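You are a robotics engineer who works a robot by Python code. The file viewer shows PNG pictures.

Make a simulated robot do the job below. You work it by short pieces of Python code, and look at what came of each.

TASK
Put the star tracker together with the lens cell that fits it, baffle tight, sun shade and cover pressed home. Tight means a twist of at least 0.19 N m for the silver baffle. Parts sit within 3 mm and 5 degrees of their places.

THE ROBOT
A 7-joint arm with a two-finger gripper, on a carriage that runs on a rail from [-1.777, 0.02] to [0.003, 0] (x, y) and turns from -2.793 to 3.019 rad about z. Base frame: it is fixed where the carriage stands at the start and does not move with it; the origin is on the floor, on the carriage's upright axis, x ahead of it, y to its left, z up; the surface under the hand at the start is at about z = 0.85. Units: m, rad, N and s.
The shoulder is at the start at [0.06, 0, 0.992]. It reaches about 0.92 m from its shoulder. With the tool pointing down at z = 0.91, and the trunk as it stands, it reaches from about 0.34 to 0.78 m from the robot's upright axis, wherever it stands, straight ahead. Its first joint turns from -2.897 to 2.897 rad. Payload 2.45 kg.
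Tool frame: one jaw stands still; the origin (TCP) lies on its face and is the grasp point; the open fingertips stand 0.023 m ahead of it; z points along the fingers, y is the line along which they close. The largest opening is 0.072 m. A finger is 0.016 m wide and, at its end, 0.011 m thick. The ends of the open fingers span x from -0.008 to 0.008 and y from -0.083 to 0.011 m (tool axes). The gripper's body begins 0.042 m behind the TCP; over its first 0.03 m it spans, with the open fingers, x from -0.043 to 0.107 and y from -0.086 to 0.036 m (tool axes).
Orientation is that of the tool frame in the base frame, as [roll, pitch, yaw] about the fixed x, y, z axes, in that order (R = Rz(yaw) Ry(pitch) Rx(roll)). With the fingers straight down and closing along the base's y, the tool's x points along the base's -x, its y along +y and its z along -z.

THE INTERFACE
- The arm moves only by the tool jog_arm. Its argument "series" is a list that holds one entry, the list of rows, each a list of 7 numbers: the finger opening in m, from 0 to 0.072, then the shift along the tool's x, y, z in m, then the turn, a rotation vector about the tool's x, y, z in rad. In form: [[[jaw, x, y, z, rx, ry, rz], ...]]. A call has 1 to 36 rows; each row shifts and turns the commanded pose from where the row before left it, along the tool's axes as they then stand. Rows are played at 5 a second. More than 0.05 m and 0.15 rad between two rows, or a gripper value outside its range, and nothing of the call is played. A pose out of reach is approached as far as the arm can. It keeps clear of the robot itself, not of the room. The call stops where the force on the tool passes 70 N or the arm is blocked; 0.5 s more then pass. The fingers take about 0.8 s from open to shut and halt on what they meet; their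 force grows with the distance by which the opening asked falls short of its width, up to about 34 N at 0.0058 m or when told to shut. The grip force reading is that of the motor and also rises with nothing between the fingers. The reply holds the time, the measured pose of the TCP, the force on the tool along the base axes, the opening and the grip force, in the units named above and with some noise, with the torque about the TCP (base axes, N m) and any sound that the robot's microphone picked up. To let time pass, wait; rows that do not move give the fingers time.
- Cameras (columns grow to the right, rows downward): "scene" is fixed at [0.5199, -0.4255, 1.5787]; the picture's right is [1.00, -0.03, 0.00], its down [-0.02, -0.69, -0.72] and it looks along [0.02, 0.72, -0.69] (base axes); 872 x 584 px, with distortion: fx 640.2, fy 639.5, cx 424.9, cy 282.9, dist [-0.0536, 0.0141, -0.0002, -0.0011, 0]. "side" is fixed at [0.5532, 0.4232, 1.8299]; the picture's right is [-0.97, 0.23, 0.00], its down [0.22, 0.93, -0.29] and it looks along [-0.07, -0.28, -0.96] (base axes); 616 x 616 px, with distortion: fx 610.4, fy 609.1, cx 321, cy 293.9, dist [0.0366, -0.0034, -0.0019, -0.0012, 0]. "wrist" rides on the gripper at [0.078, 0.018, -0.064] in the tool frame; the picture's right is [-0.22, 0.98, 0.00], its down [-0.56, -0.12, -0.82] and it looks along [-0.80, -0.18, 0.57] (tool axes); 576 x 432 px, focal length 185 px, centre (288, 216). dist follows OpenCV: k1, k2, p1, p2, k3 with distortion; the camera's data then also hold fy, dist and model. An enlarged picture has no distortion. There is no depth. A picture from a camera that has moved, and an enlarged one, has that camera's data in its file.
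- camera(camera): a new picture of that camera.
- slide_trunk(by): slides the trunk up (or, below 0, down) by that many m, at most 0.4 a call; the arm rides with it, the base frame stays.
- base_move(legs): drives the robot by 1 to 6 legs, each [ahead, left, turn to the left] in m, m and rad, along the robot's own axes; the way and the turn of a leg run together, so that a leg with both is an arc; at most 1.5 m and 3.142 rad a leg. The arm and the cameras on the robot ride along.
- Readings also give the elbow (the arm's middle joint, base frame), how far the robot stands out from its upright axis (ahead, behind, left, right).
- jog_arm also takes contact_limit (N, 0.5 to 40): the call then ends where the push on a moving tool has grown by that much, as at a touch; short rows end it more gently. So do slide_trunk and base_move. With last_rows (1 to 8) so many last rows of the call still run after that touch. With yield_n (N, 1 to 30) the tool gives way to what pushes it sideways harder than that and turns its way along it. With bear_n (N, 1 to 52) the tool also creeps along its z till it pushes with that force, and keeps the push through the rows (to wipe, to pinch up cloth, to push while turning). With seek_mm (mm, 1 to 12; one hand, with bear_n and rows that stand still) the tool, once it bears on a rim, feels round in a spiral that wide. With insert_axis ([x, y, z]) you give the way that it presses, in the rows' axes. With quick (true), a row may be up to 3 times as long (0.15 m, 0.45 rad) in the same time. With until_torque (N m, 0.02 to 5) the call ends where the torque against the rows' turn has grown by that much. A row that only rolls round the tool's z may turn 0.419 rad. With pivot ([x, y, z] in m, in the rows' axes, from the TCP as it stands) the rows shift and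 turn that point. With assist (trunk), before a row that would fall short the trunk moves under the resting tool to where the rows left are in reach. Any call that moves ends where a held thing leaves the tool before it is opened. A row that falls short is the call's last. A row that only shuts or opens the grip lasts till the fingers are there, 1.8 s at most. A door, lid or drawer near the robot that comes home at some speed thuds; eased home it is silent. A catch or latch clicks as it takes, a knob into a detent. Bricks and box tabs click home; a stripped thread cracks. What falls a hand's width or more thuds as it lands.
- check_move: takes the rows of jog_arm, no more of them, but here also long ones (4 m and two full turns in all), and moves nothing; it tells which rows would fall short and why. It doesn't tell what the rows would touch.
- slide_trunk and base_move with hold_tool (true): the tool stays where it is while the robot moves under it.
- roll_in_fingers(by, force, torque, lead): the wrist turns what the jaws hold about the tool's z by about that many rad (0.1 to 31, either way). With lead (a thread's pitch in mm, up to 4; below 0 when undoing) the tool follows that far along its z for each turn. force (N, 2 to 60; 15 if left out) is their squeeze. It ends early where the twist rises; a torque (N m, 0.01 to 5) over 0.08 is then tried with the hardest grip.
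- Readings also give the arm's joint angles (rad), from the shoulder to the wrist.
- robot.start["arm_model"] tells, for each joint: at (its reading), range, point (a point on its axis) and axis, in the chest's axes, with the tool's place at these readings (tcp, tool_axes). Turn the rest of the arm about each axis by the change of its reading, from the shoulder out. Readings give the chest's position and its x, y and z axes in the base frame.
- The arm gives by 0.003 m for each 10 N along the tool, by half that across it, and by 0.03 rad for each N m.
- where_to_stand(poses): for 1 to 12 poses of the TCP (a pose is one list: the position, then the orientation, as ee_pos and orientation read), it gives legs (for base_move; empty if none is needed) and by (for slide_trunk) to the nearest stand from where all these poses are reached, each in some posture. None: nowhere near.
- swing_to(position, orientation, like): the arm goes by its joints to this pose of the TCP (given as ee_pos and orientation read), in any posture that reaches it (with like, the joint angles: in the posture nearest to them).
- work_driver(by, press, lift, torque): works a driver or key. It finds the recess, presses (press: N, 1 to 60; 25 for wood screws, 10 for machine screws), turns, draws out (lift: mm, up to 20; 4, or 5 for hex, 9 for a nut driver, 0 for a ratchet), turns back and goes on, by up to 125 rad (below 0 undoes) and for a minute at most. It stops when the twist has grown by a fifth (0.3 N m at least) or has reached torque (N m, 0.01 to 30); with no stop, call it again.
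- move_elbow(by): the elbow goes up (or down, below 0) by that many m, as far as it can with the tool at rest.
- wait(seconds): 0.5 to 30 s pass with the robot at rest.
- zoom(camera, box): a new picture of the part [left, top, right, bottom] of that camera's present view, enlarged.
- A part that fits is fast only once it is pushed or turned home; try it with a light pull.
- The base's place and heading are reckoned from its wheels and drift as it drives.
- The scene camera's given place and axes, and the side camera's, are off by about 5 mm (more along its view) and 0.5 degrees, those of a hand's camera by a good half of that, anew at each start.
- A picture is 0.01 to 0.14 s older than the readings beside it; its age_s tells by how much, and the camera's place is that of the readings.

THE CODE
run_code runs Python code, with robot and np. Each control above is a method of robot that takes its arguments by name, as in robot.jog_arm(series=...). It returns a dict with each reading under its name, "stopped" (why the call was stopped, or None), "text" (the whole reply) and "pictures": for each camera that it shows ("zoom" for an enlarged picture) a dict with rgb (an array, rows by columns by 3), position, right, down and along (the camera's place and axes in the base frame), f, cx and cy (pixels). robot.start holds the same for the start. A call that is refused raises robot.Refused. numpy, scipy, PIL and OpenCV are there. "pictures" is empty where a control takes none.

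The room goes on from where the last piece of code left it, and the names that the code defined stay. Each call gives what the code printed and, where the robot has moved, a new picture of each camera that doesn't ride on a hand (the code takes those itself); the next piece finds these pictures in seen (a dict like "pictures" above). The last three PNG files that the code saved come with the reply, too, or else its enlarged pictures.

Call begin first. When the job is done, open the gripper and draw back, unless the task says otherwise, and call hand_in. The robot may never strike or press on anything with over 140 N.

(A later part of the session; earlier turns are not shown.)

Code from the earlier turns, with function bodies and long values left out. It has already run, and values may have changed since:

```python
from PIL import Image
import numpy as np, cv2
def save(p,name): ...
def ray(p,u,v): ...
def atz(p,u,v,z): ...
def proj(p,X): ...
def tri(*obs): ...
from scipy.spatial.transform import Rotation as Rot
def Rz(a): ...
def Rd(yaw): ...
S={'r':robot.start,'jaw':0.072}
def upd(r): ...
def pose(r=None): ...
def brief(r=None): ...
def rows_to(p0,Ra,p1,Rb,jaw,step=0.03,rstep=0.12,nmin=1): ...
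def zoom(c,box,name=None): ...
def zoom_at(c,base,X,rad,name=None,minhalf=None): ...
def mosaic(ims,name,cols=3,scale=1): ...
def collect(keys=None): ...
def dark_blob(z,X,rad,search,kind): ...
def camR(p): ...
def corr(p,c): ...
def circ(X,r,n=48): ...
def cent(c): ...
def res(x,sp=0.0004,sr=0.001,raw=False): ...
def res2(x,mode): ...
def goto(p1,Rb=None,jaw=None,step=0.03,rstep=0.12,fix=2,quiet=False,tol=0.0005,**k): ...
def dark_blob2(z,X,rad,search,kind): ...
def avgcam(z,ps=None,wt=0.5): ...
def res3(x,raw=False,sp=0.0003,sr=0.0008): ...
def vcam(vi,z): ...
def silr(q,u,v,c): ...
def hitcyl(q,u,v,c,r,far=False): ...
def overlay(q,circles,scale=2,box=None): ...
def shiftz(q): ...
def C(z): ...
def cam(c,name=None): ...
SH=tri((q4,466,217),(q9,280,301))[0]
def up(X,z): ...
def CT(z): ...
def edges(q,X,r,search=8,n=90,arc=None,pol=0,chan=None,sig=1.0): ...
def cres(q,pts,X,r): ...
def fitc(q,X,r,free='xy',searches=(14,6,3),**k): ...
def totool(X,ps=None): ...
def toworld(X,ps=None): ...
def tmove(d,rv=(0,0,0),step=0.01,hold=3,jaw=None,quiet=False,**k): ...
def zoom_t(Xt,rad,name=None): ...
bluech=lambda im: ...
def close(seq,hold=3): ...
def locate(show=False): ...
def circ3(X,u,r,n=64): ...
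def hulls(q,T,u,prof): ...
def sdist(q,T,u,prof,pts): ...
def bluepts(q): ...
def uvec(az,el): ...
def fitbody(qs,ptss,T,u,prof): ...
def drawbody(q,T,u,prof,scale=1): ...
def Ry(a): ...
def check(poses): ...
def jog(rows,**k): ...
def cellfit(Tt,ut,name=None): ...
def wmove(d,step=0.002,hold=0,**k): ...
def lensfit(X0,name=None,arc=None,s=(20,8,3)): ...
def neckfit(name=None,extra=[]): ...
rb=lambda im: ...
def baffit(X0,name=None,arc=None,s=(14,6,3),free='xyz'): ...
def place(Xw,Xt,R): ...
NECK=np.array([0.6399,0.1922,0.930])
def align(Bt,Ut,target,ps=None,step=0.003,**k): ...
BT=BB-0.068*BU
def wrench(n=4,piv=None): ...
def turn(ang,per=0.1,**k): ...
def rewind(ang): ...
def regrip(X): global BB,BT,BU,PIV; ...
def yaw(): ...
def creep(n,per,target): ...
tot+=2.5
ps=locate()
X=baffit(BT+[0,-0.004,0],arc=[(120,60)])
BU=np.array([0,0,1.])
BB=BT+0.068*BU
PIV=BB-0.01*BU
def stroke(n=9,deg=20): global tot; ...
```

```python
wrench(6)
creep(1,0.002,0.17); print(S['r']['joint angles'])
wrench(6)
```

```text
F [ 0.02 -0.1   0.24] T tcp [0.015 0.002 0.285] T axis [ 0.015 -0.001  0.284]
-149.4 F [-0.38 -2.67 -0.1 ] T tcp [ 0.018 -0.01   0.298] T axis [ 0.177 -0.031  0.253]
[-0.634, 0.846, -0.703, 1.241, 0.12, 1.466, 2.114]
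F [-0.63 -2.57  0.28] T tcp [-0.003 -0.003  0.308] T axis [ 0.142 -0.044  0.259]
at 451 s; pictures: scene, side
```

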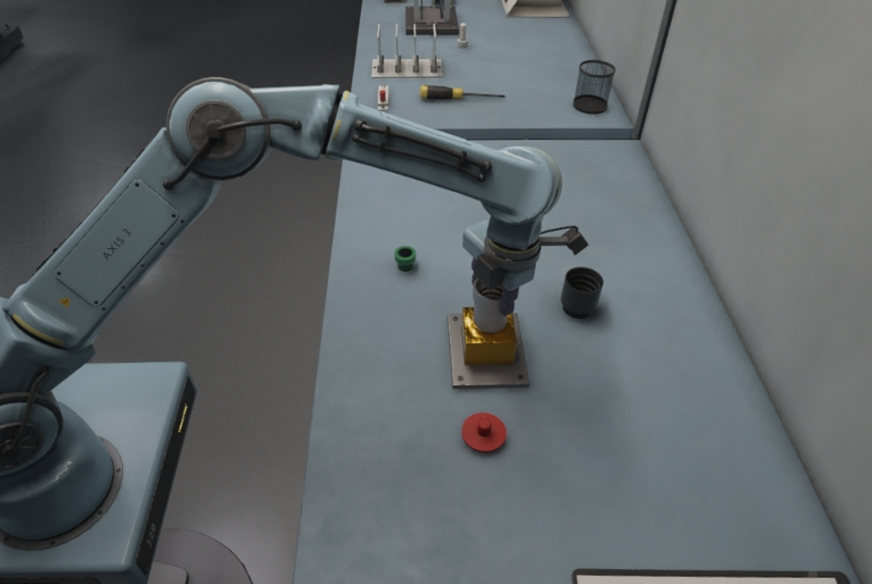

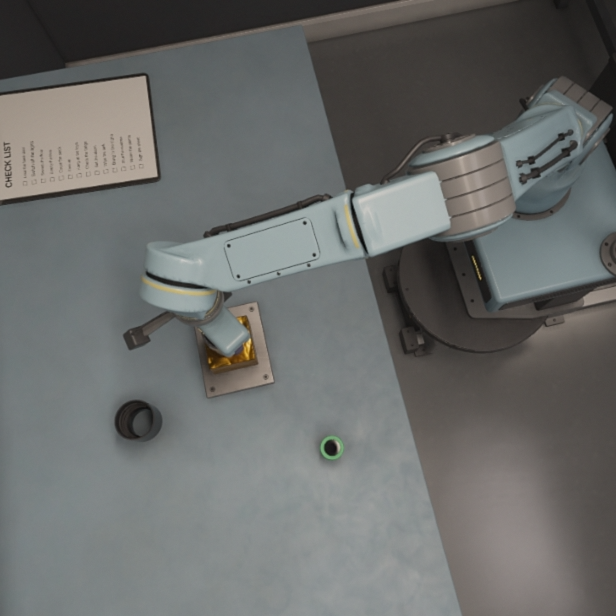

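```python
close([0.050,0.056,0.062,0.068,0.072],hold=1); tmove([0,0.007,0],step=0.004,hold=2)
tmove([0,0,-0.05],step=0.01,hold=2,contact_limit=5)
def axisgo(Xw,Xt,y,**k):
    R=Rd(y); return goto(np.array(Xw)-R@np.array(Xt),R,**k)
axisgo(up(NECK,0.987),[0,-0.034,0.055],-70,fix=0)
axisgo(up(NECK,0.987),[0,-0.034,0.055],0,fix=1)
ps=locate(); X=baffit(totool(up(NECK,0.987),ps),'z1.png'); print('top',toworld(X,ps))
axisgo(SH,[0,-0.036,0.14],0,fix=0)
zs=zoom('side',[175,285,278,388],'z2.png'); za=zoom('scene',[417,255,563,353],'z3.png')
```

```text
t 452.3 p [0.654  0.1702 0.9858] rpy [   0.15    0.23 -150.09] F [-0.5, -1.6, 0.2] T [0.0, 0.0, 0.02] w 0.072 g 0.0 stop None
t 453.2 p [0.6566 0.1655 0.9865] rpy [   0.09    0.23 -150.09] F [-0.1, -0.7, -0.1] T [0.06, 0.01, -0.02] w 0.072 g 0.0 stop None
t 455.8 p [0.6575 0.162  1.0351] rpy [   0.09    0.23 -150.09] F [0.3, 1.3, -0.5] T [-0.01, 0.0, 0.01] w 0.072 g 0.1 stop None
t 458.9 p [0.6712 0.2048 1.0432] rpy [ -0.15   0.17 -69.88] F [-0.2, 0.5, 0.4] T [0.01, 0.02, -0.02] w 0.072 g 0.0 stop None
t 462.7 p [0.6401 0.2255 1.0392] rpy [ 0.15 -0.11 -0.21] F [-0.5, 0.6, 0.3] T [0.02, 0.02, -0.01] w 0.072 g 0.0 stop None
locate ['s1', 's3', 's4'] d mm [-0.5607 -0.3324  0.9287] mrad [-0.0354  0.1154 -1.0543] rms 0.10429582201394295
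baffle (array([-0.0002, -0.0328,  0.0535,  0.0274]), np.float64(0.22565718689058895), 90)
top [0.6397 0.1925 0.9865]
t 464.1 p [0.7049 0.264  1.0449] rpy [-0.02 -0.11  0.21] F [0.2, -0.2, 0.3] T [-0.02, 0.01, 0.03] w 0.072 g 0.1 stop None
at 464 s; pictures: scene, side, z1.png, z2.png, z3.png
```

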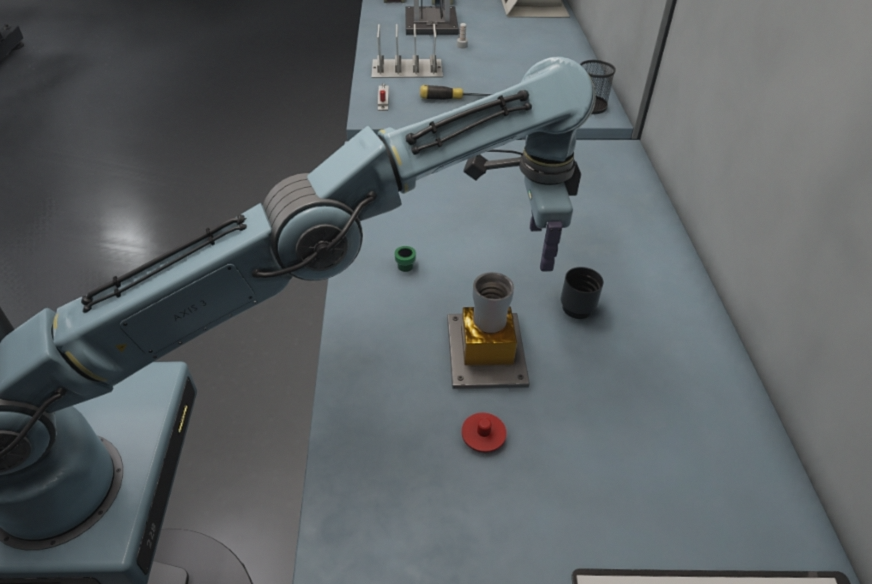

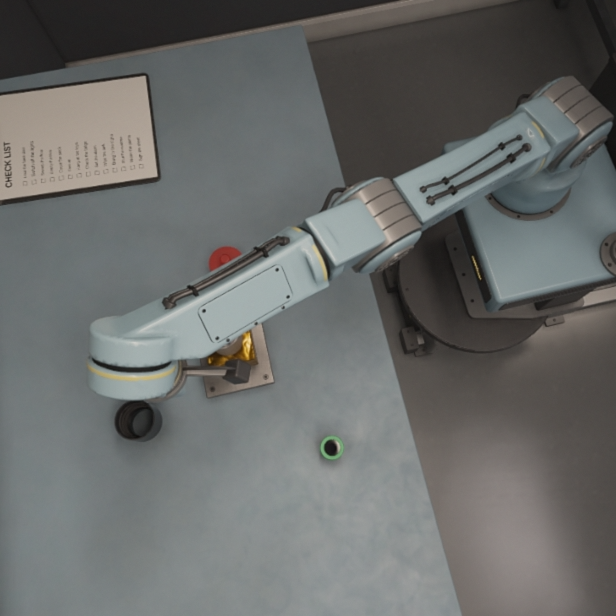

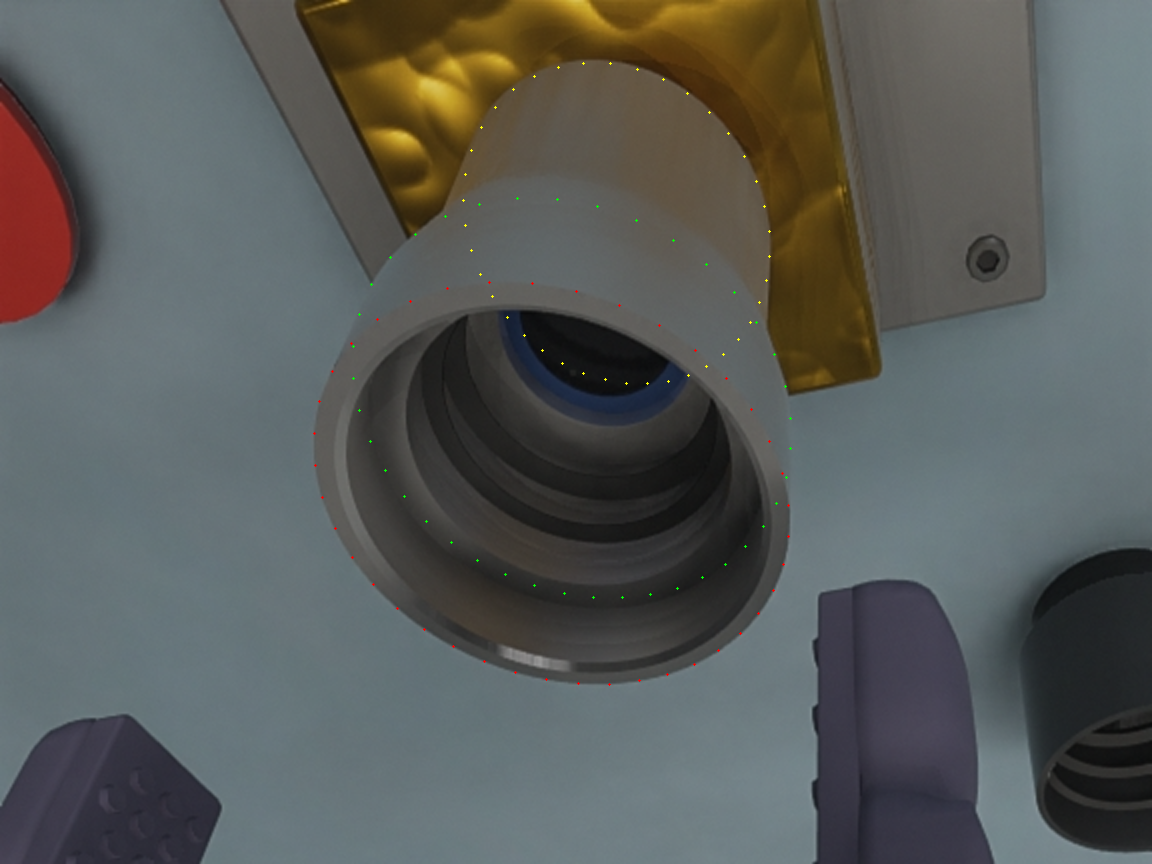

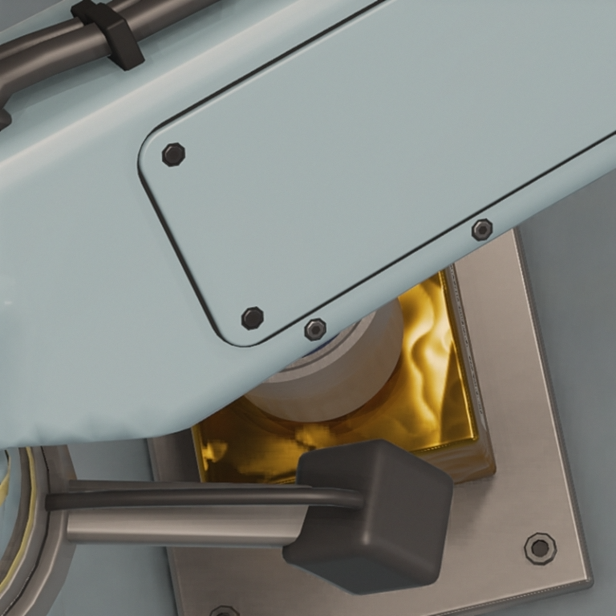

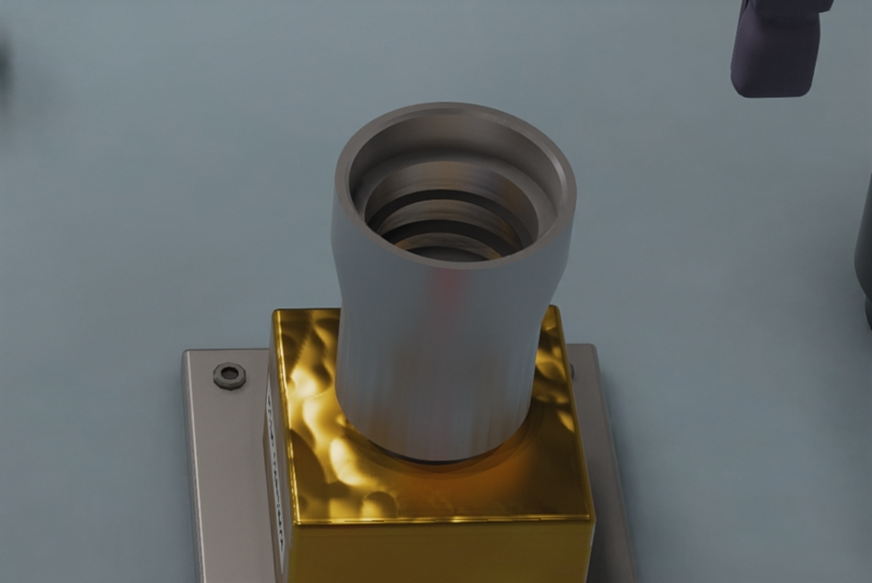

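```python
SH=np.array([0.796,0.2768,0.914])
axisgo([0.62,0.32,1.06],[0,0,0],20,fix=0)
for y,a in [(20,0),(20,-10),(20,-15),(20,-20),(20,-25)]:
    R=Rd(y)@Ry(a); pg=SH-[0,0,0.018]-R@np.array([0,-0.036,0.008])
    e=Rot.from_matrix(R).as_euler('xyz').tolist()
    r=robot.where_to_stand(poses=[pg.tolist()+e,(pg+[0,0,0.05]).tolist()+e]); print(y,a,pg,r['text'])
    check([(pg+[-0.03,-0.01,0.08],R),(pg+[0,0,0.05],R),(pg,R)])
```

```text
t 465.8 p [0.6186 0.3192 1.0621] rpy [ 0.21  0.   20.14] F [0.2, -0.3, 0.1] T [0.0, 0.02, 0.0] w 0.072 g 0.0 stop None
20 0 [0.7837 0.3106 0.904 ] legs: None
by: None
4 would fall short: row 2, 3, 4 (row 2: the arm is stretched; short by 0.071 m and 0.0 rad; no clear posture reaches the last pose from here; with assist the robot looks for a place from which the rows are in reach)
20 -10 [0.7824 0.3102 0.9039] legs: None
by: None
4 would fall short: row 2, 3, 4 (row 2: the arm is stretched; short by 0.019 m and 0.017 rad; no clear posture reaches the last pose from here; it does with the tool turned by [0.175, -0.489, 0.0] rad about the base axes; with assist the robot looks for a place from which the rows are in reach)
20 -15 [0.7817 0.3099 0.9037] legs: None
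by: None
4 would fall short: row 3, 4 (row 3: the arm is stretched; short by 0.029 m and 0.0 rad; no clear posture reaches the last pose from here; it does with the tool turned by [0.175, -0.489, 0.0] rad about the base axes; with assist the robot looks for a place from which the rows are in reach)
20 -20 [0.7811 0.3097 0.9035] legs: None
by: None
4 every row is in reach
20 -25 [0.7805 0.3095 0.9033] legs: None
by: None
4 every row is in reach
at 466 s; pictures: scene, side
```

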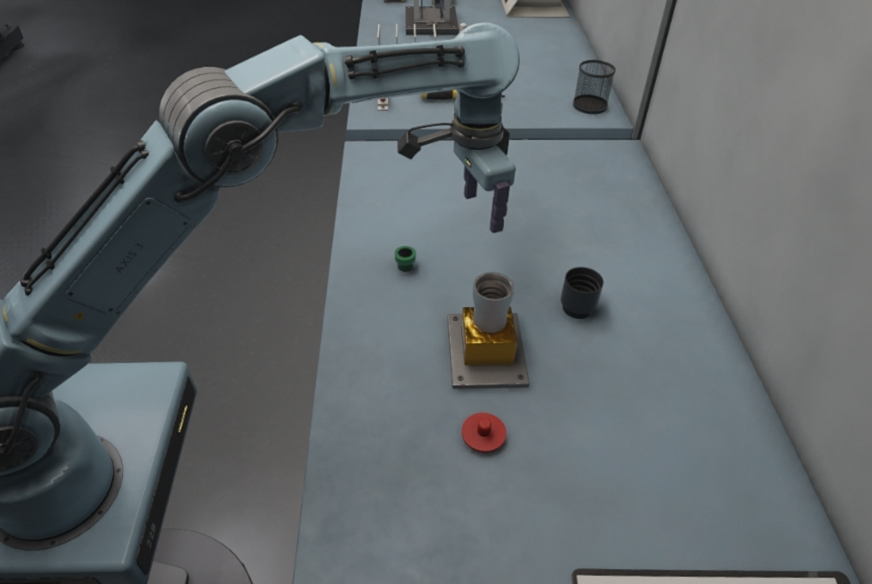

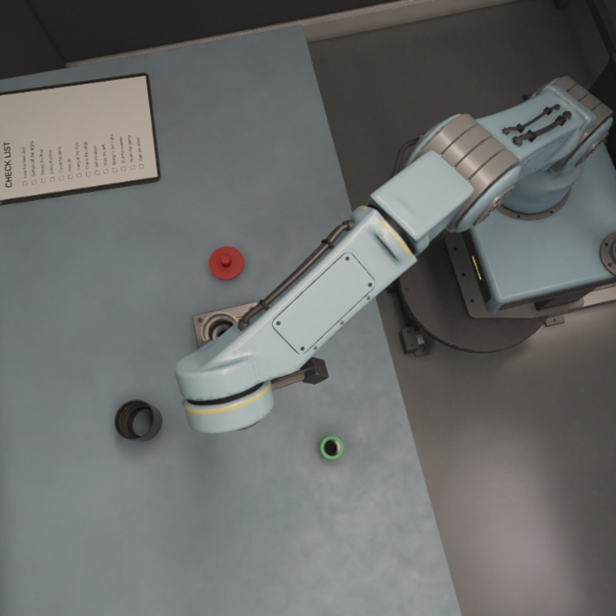

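```python
upd(robot.slide_trunk(by=0.09)); brief()
Rs=Rd(20)@Ry(-26); pg=SH-[0,0,0.018]-Rs@np.array([0,-0.036,0.008])
check([([0.68,0.32,1.03],Rs),(pg+[-0.015,-0.005,0.05],Rs),(pg,Rs),(pg+[0,0,0.012],Rs),([0.60,0.38,0.915],Rs)])
goto([0.68,0.33,1.03],Rs,fix=0)
goto(pg+[-0.018,-0.006,0.05],Rs,step=0.015,fix=1); print(S['r']['joint angles'],S['r']['elbow'])
def ringov(qt,rings,scale=2):
    im=cv2.resize(np.ascontiguousarray(qt['rgb']),None,fx=scale,fy=scale,interpolation=cv2.INTER_CUBIC)
    im=np.clip(255*(im/255.)**0.7,0,255).astype(np.uint8)
    for i,(X,u_,r) in enumerate(rings):
        for a in (proj(qt,circ3(np.array(X),np.array(u_,float),r,48))+.5)*scale-.5: cv2.circle(im,(int(round(a[0])),int(round(a[1]))),1,[(255,0,0),(0,255,0),(255,255,0),(0,255,255)][i%4],-1)
    return im
def shadeov(Xw,name):
    ps=pose(); Xt=totool(Xw); ut=ps[1].T@[0,0,1.]
    z=zoom_t(Xt-0.03*ut,0.055); qt=CT(z); print(Xt,ut)
    Image.fromarray(ringov(qt,[(Xt,ut,0.0293),(Xt-0.046*ut,ut,0.0293),(Xt-0.0636*ut,ut,0.0237)])).save(name)
shadeov(SH,'z1.png')
```

```text
t 467.5 p [0.6189 0.3189 1.1512] rpy [ 0.21  0.11 20.14] F [-0.3, 0.3, 0.8] T [0.02, 0.01, 0.03] w 0.072 g 0.1 stop None
8 every row is in reach
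t 469.2 p [0.6811 0.3281 1.0302] rpy [ -0.09 -25.9   19.92] F [0.2, -0.2, -0.1] T [0.01, 0.04, 0.01] w 0.072 g 0.2 stop None
t 472.4 p [0.7635 0.3047 0.952 ] rpy [ -0.09 -25.9   19.92] F [0.3, 0.6, -0.3] T [0.02, -0.02, -0.02] w 0.072 g 0.1 stop None
[-0.4, 1.115, 0.047, 0.932, -0.314, 0.752, -0.052] [0.4113, 0.1516, 1.2312]
[-0.0023 -0.0372  0.0434] [-0.4368 -0.0014 -0.8996]
at 472 s; pictures: scene, side, z1.png
```

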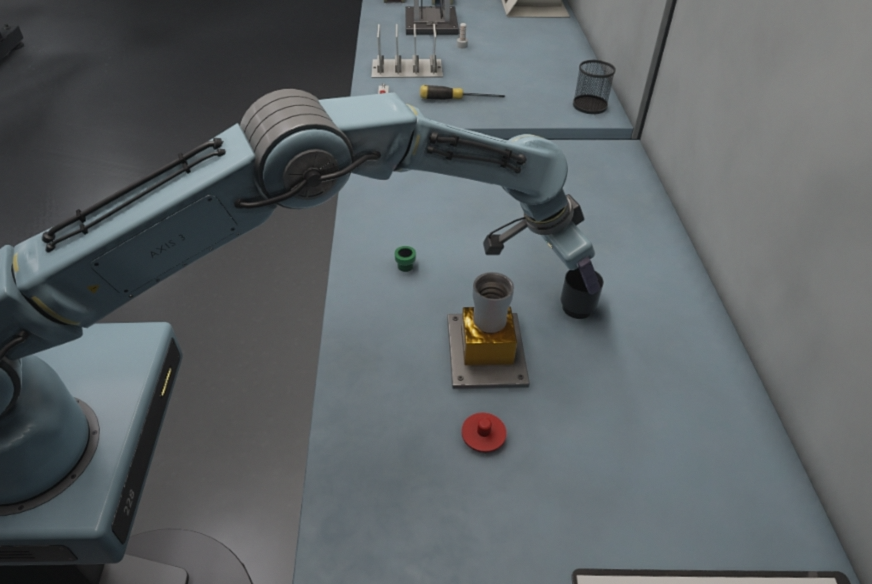

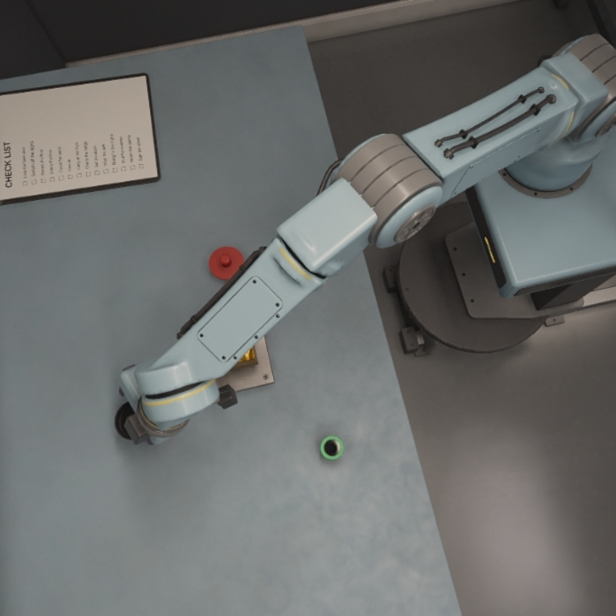

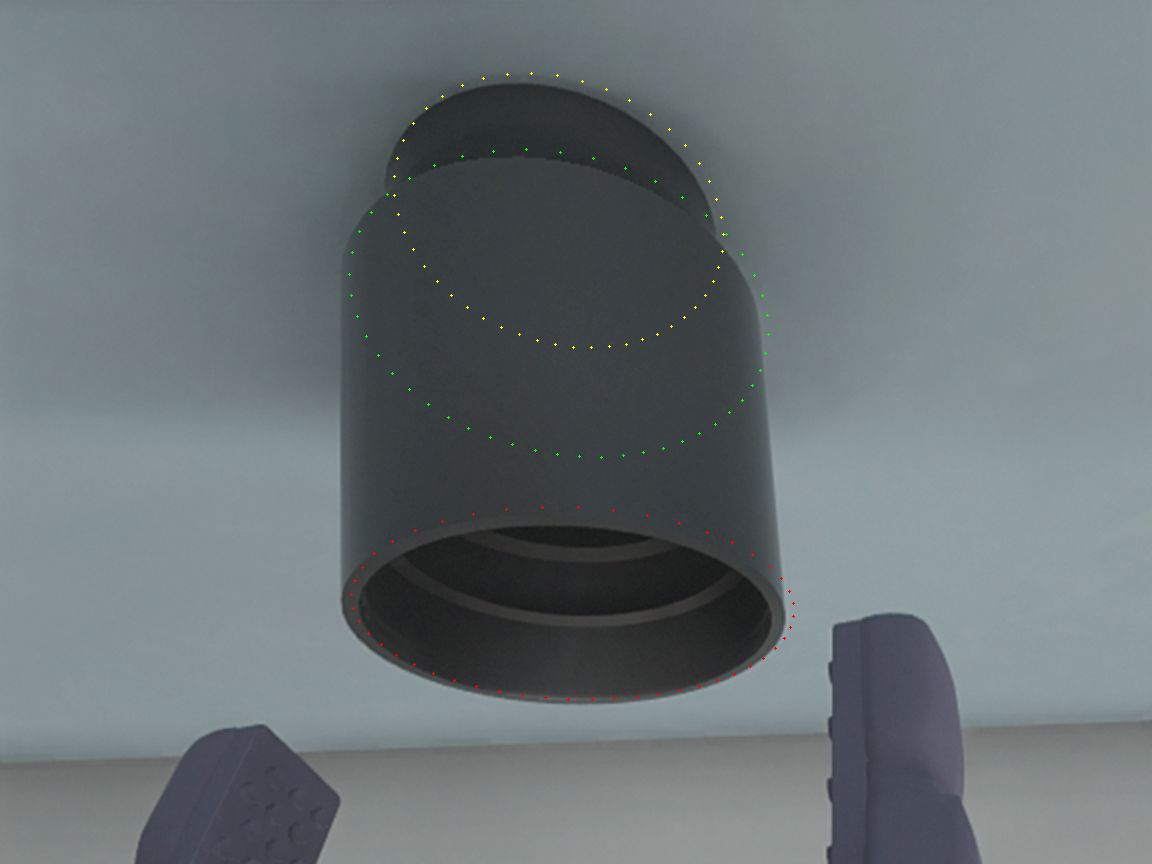

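```python
goto(pg+Rs@np.array([0,-0.002,0]),Rs,step=0.008,fix=1,contact_limit=4); print(S['r']['joint angles'],S['r']['elbow'])
shadeov(SH,'z1.png')
```

```text
t 476.3 p [0.7808 0.3077 0.9036] rpy [  0.09 -26.01  19.97] F [0.4, -0.1, 0.0] T [0.02, 0.0, 0.01] w 0.072 g 0.1 stop None
[-0.391, 1.244, 0.056, 0.794, -0.312, 0.757, -0.075] [0.4262, 0.1538, 1.1794]
[-0.0079 -0.0342 -0.0078] [-0.4386  0.0014 -0.8987]
at 476 s; pictures: scene, side, z1.png
```

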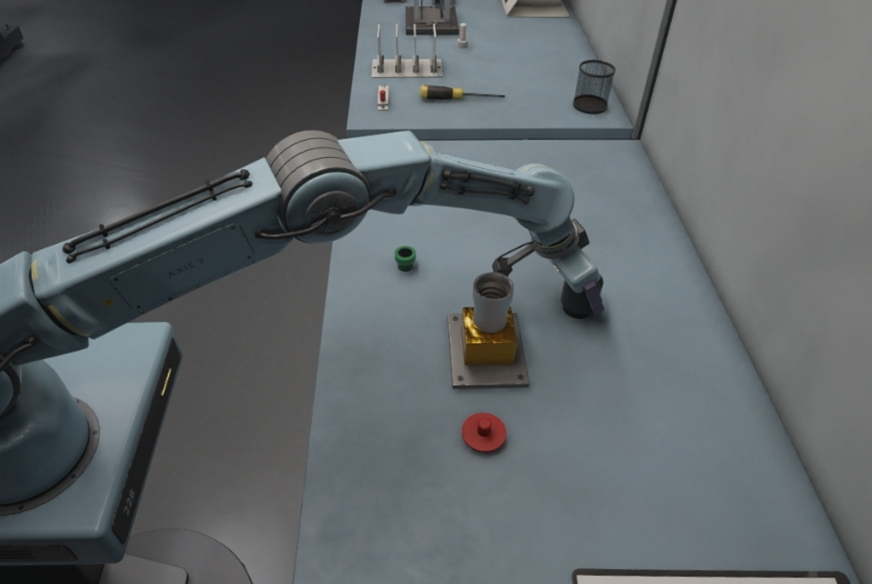

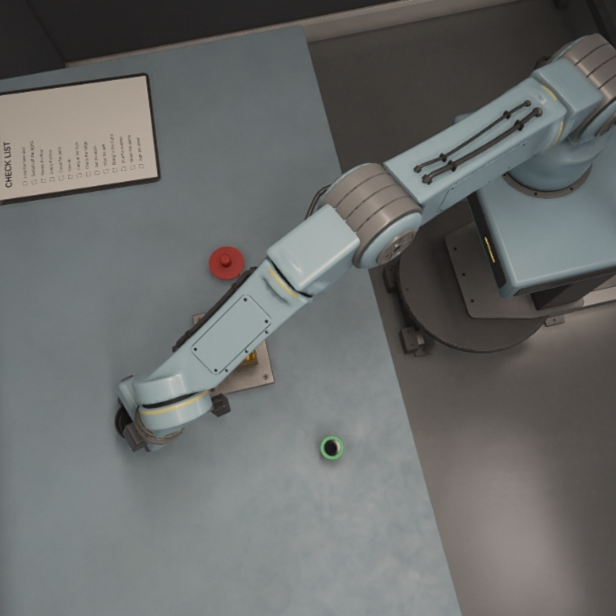

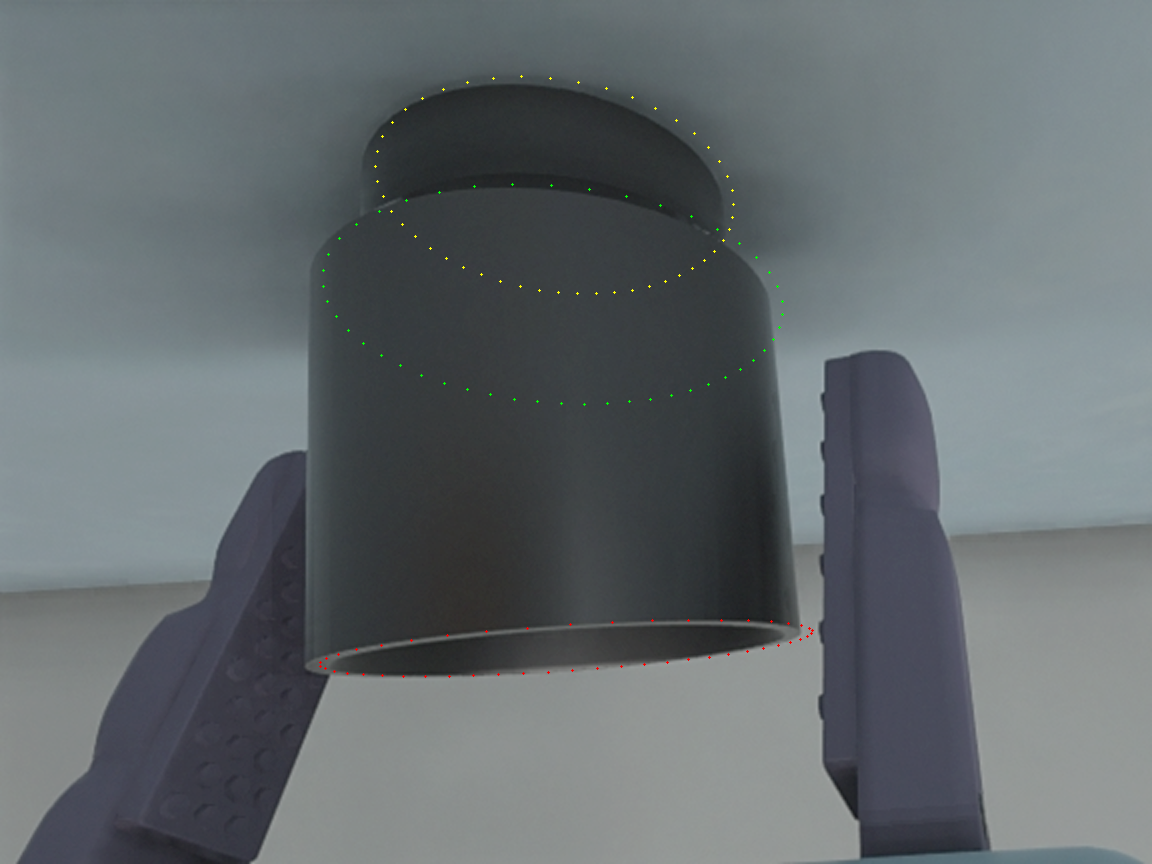

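```python
tmove([-0.0008,-0.0058,0],step=0.003)
close([0.068,0.064,0.060,0.056,0.052,0.0])
ps=pose(); SHt=totool(SH); SHt[1]=-0.029; print(SHt)
wmove([0,0,0.012],step=0.004,hold=2)
shadeov(toworld(SHt),'z1.png')
goto(place([0.735,0.345,0.926],SHt,Rs),Rs,step=0.008,fix=0)
goto(place([0.615,0.345,0.926],SHt,Rs),Rs,step=0.008,fix=0)
shadeov(toworld(SHt),'z2.png')
r=wmove([0,0,-0.018],step=0.001,contact_limit=3); print(toworld(SHt))
```

```text
t 477.4 p [0.7828 0.3032 0.9042] rpy [  0.09 -26.01  19.97] F [0.2, -0.9, -0.5] T [-0.01, 0.01, 0.03] w 0.072 g 0.2 stop None
t 479.8 p [0.7829 0.3031 0.9042] rpy [  0.09 -26.01  19.97] F [0.0, 0.5, 0.9] T [0.0, -0.01, 0.0] w 0.0569 g 32.1 stop None
[-0.0073 -0.029  -0.0074]
t 481.1 p [0.7826 0.3041 0.9157] rpy [  0.09 -26.01  19.97] F [0.3, -0.2, -0.6] T [0.02, -0.02, -0.01] w 0.0569 g 32.3 stop None
[-0.0073 -0.029  -0.0074] [-0.4386  0.0014 -0.8987]
t 484.2 p [0.7222 0.3712 0.9155] rpy [  0.15 -26.01  19.97] F [-0.1, 0.5, -1.5] T [-0.03, 0.03, 0.01] w 0.0569 g 33.0 stop None
t 488.1 p [0.6018 0.3711 0.9174] rpy [ -0.15 -25.95  20.32] F [-0.4, 0.2, -1.0] T [0.05, 0.02, 0.0] w 0.0569 g 31.8 stop None
[-0.0073 -0.029  -0.0074] [-0.4377 -0.0023 -0.8991]
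t 491.6 p [0.6035 0.3717 0.9051] rpy [ -0.15 -25.95  20.32] F [0.4, 0.4, -0.4] T [0.02, 0.02, 0.02] w 0.0569 g 32.4 stop stopped in row 15: the force on the tool changed by as much as was asked; the commanded pose now lies on the row's line, as far along as the tool got
[0.6166 0.3457 0.915 ]
at 492 s; pictures: scene, side, z1.png, z2.png
```

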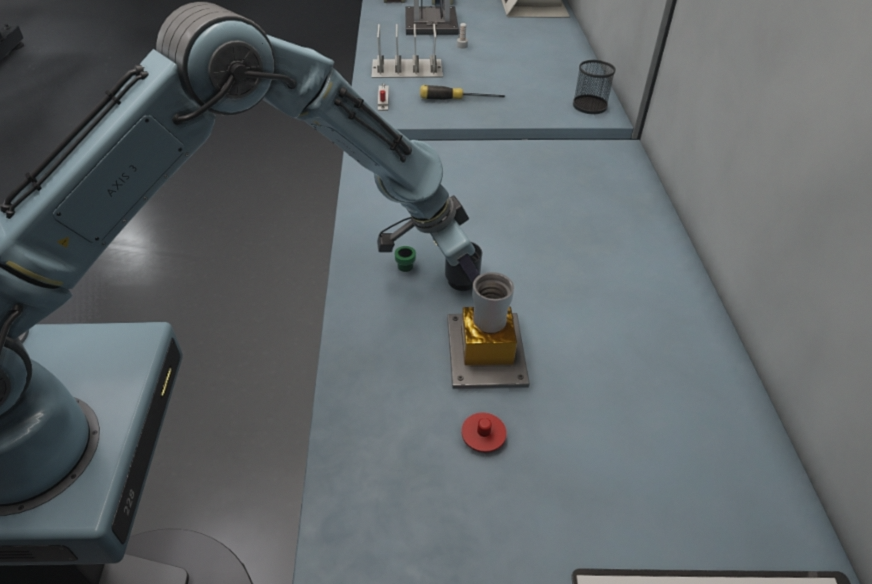

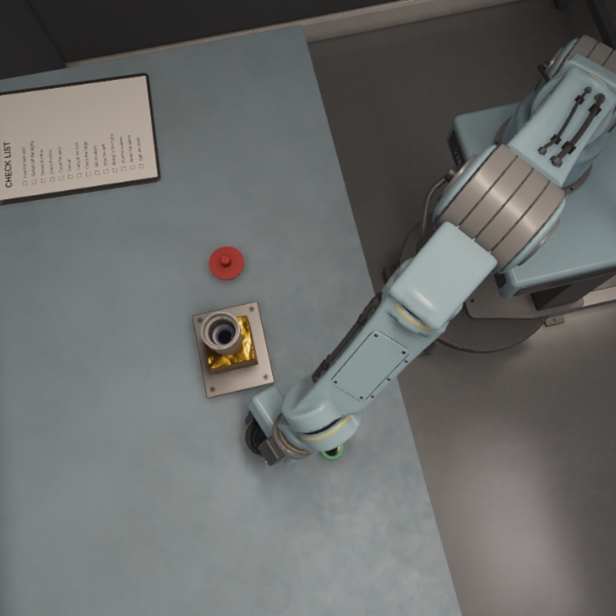

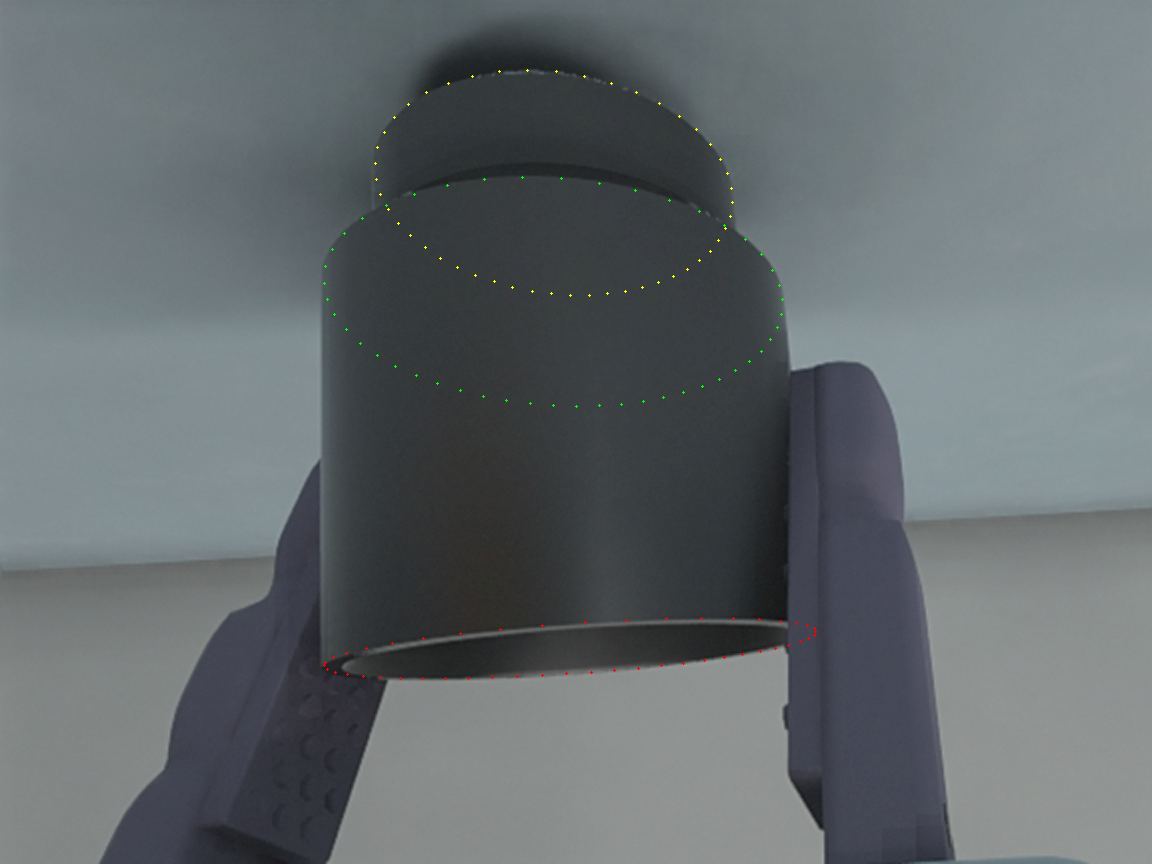

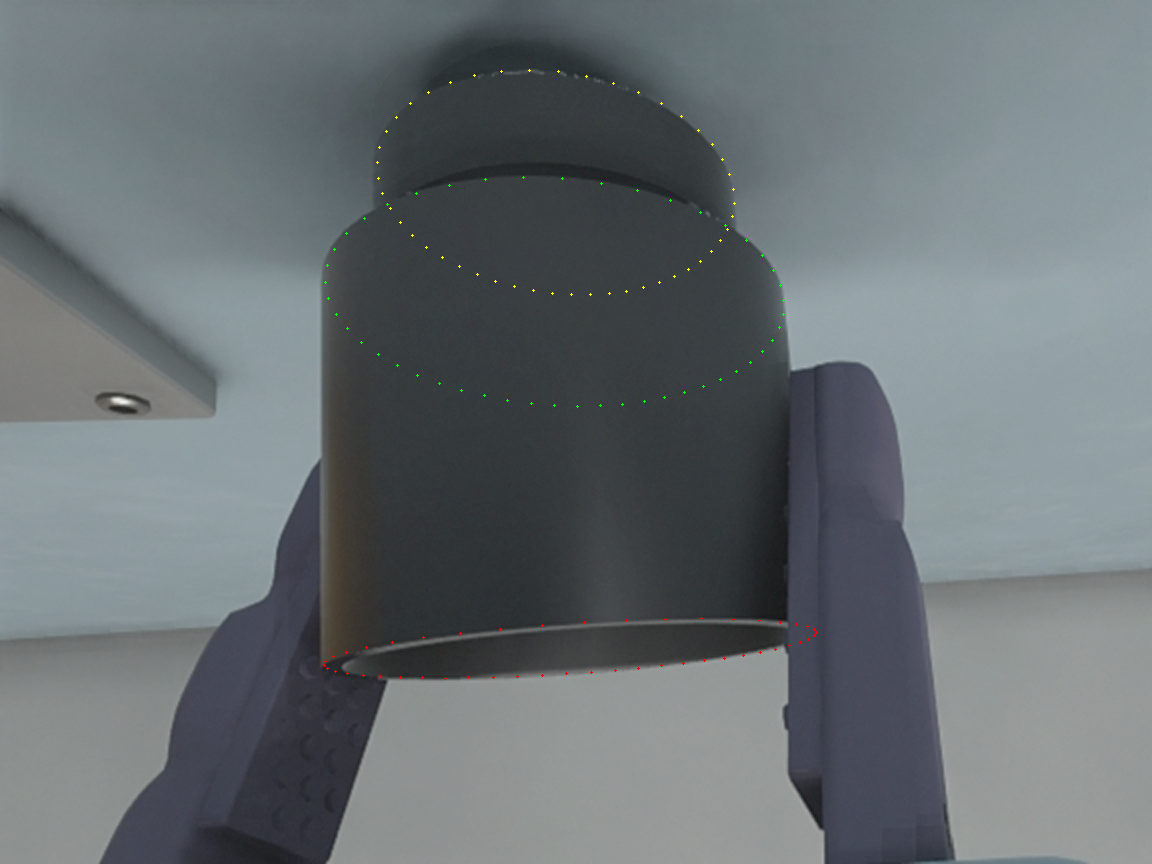

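```python
SH2=up(toworld(SHt),0.914)
close([0.052,0.058,0.064,0.068,0.072],hold=1); tmove([0,0.006,0],step=0.003,hold=2)
wmove([0,0,0.055],step=0.01,hold=1,contact_limit=5)
axisgo(SH2,[0,-0.036,0.05],10,fix=1,step=0.015,rstep=0.08)
def shadefit(X0,name=None,arc=None,s=(14,6,3),free='xyz'):
    z=zoom_t(np.array(X0)+[0,0,0.018],0.055); qt=CT(z); f=fitc(qt,X0,0.0293,free,searches=s,pol=0,arc=arc,sig=1.0); print('shade',f)
    X=f[0][:3]; uz=[0,0,1.]
    if name: Image.fromarray(ringov(qt,[(X,uz,f[0][3]),(X+[0,0,0.046],uz,0.0293),(X+[0,0,0.0636],uz,0.0237)])).save(name)
    return X
Xt=totool(SH2); print(Xt); X=shadefit(Xt,'z1.png',free='xyr')
```

```text
t 493.2 p [0.6035 0.3737 0.9037] rpy [ -0.26 -25.95  20.32] F [0.2, 0.0, 0.1] T [-0.01, -0.02, 0.02] w 0.0721 g 0.1 stop None
t 494.1 p [0.6012 0.3785 0.9056] rpy [ -0.26 -25.95  20.32] F [0.5, -0.4, 0.8] T [0.0, 0.01, -0.01] w 0.0721 g 0.0 stop None
t 496.7 p [0.5993 0.3778 0.9598] rpy [ -0.26 -25.95  20.32] F [0.4, 0.4, -0.1] T [0.02, -0.04, -0.01] w 0.0721 g 0.1 stop None
t 499.6 p [0.6099 0.3823 0.9663] rpy [-0.09 -0.29 10.06] F [-0.2, 0.2, 0.1] T [-0.01, 0.02, -0.02] w 0.0721 g 0.0 stop None
[ 0.     -0.0372  0.0524]
shade (array([ 0.0008, -0.0365,  0.0524,  0.0297]), np.float64(0.24525000955181453), 90)
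at 500 s; pictures: scene, side, z1.png
```

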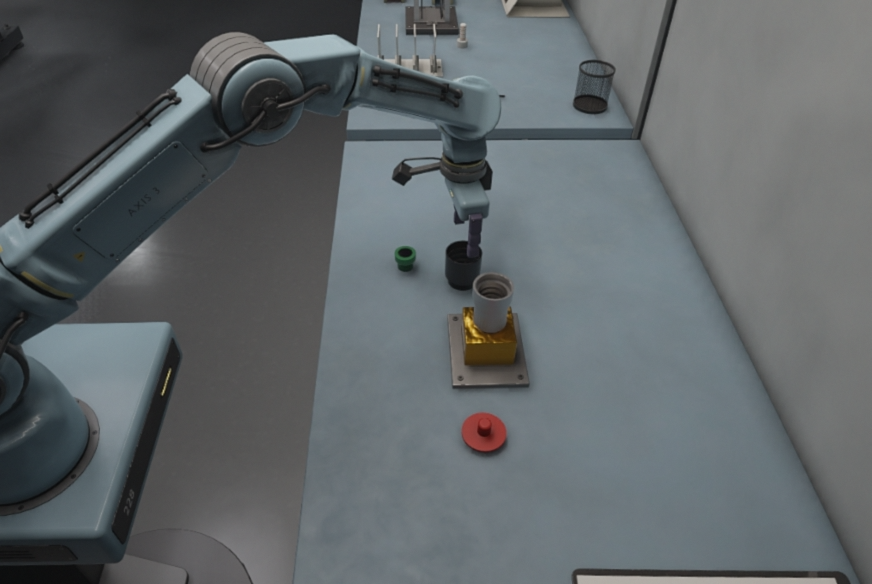

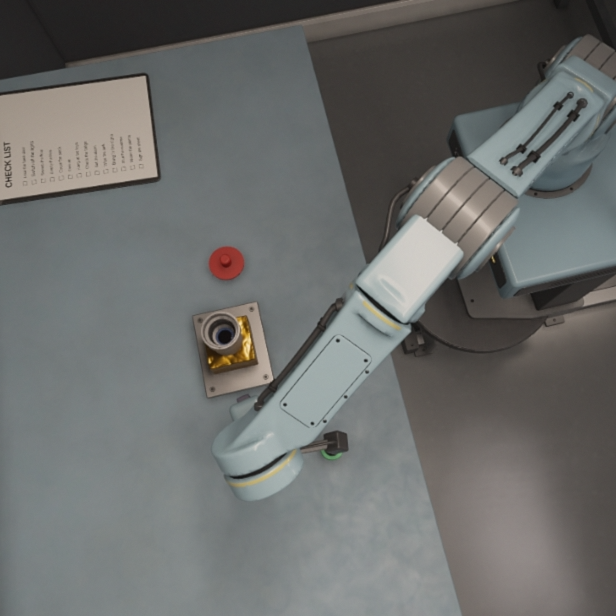

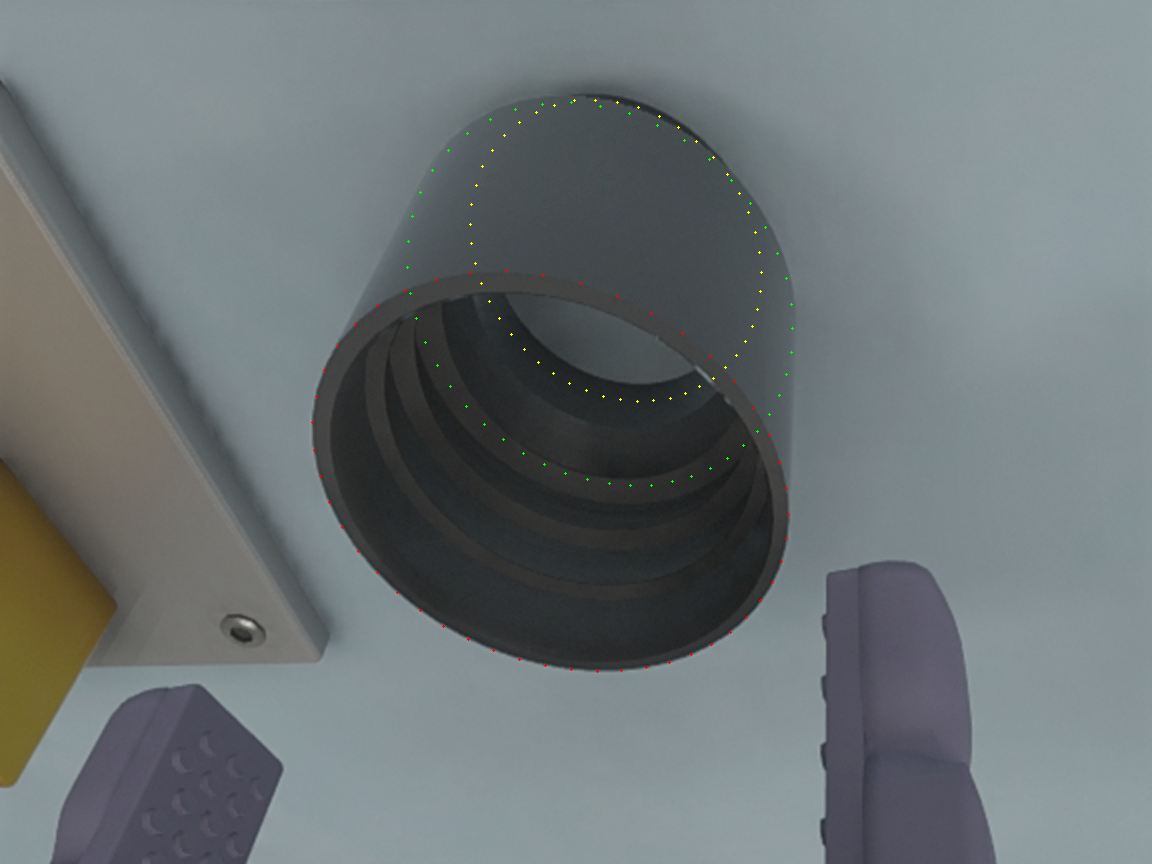

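```python
p,R=pose(); rv=np.cross([0,0,1.],R.T@[0,0,-1.])
tmove([X[0],X[1]+0.035,X[2]+0.003],rv=rv*0.8,contact_limit=4)
Xt=totool(SH2); print(Xt)
X=shadefit(np.array([0,-0.035,-0.004]),'z1.png',arc=[(125,55)],s=(10,5,3))
print(totool(SH2))
```

```text
t 502.6 p [0.6113 0.38   0.9108] rpy [0.03 0.23 9.6 ] F [0.4, -0.5, -0.4] T [0.01, 0.03, -0.01] w 0.0721 g 0.1 stop None
[ 0.0005 -0.0347 -0.0032]
shade (array([ 0.0008, -0.0345, -0.0049,  0.0293]), np.float64(0.21005546477702824), 72)
[ 0.0005 -0.0347 -0.0032]
at 503 s; pictures: scene, side, z1.png
```

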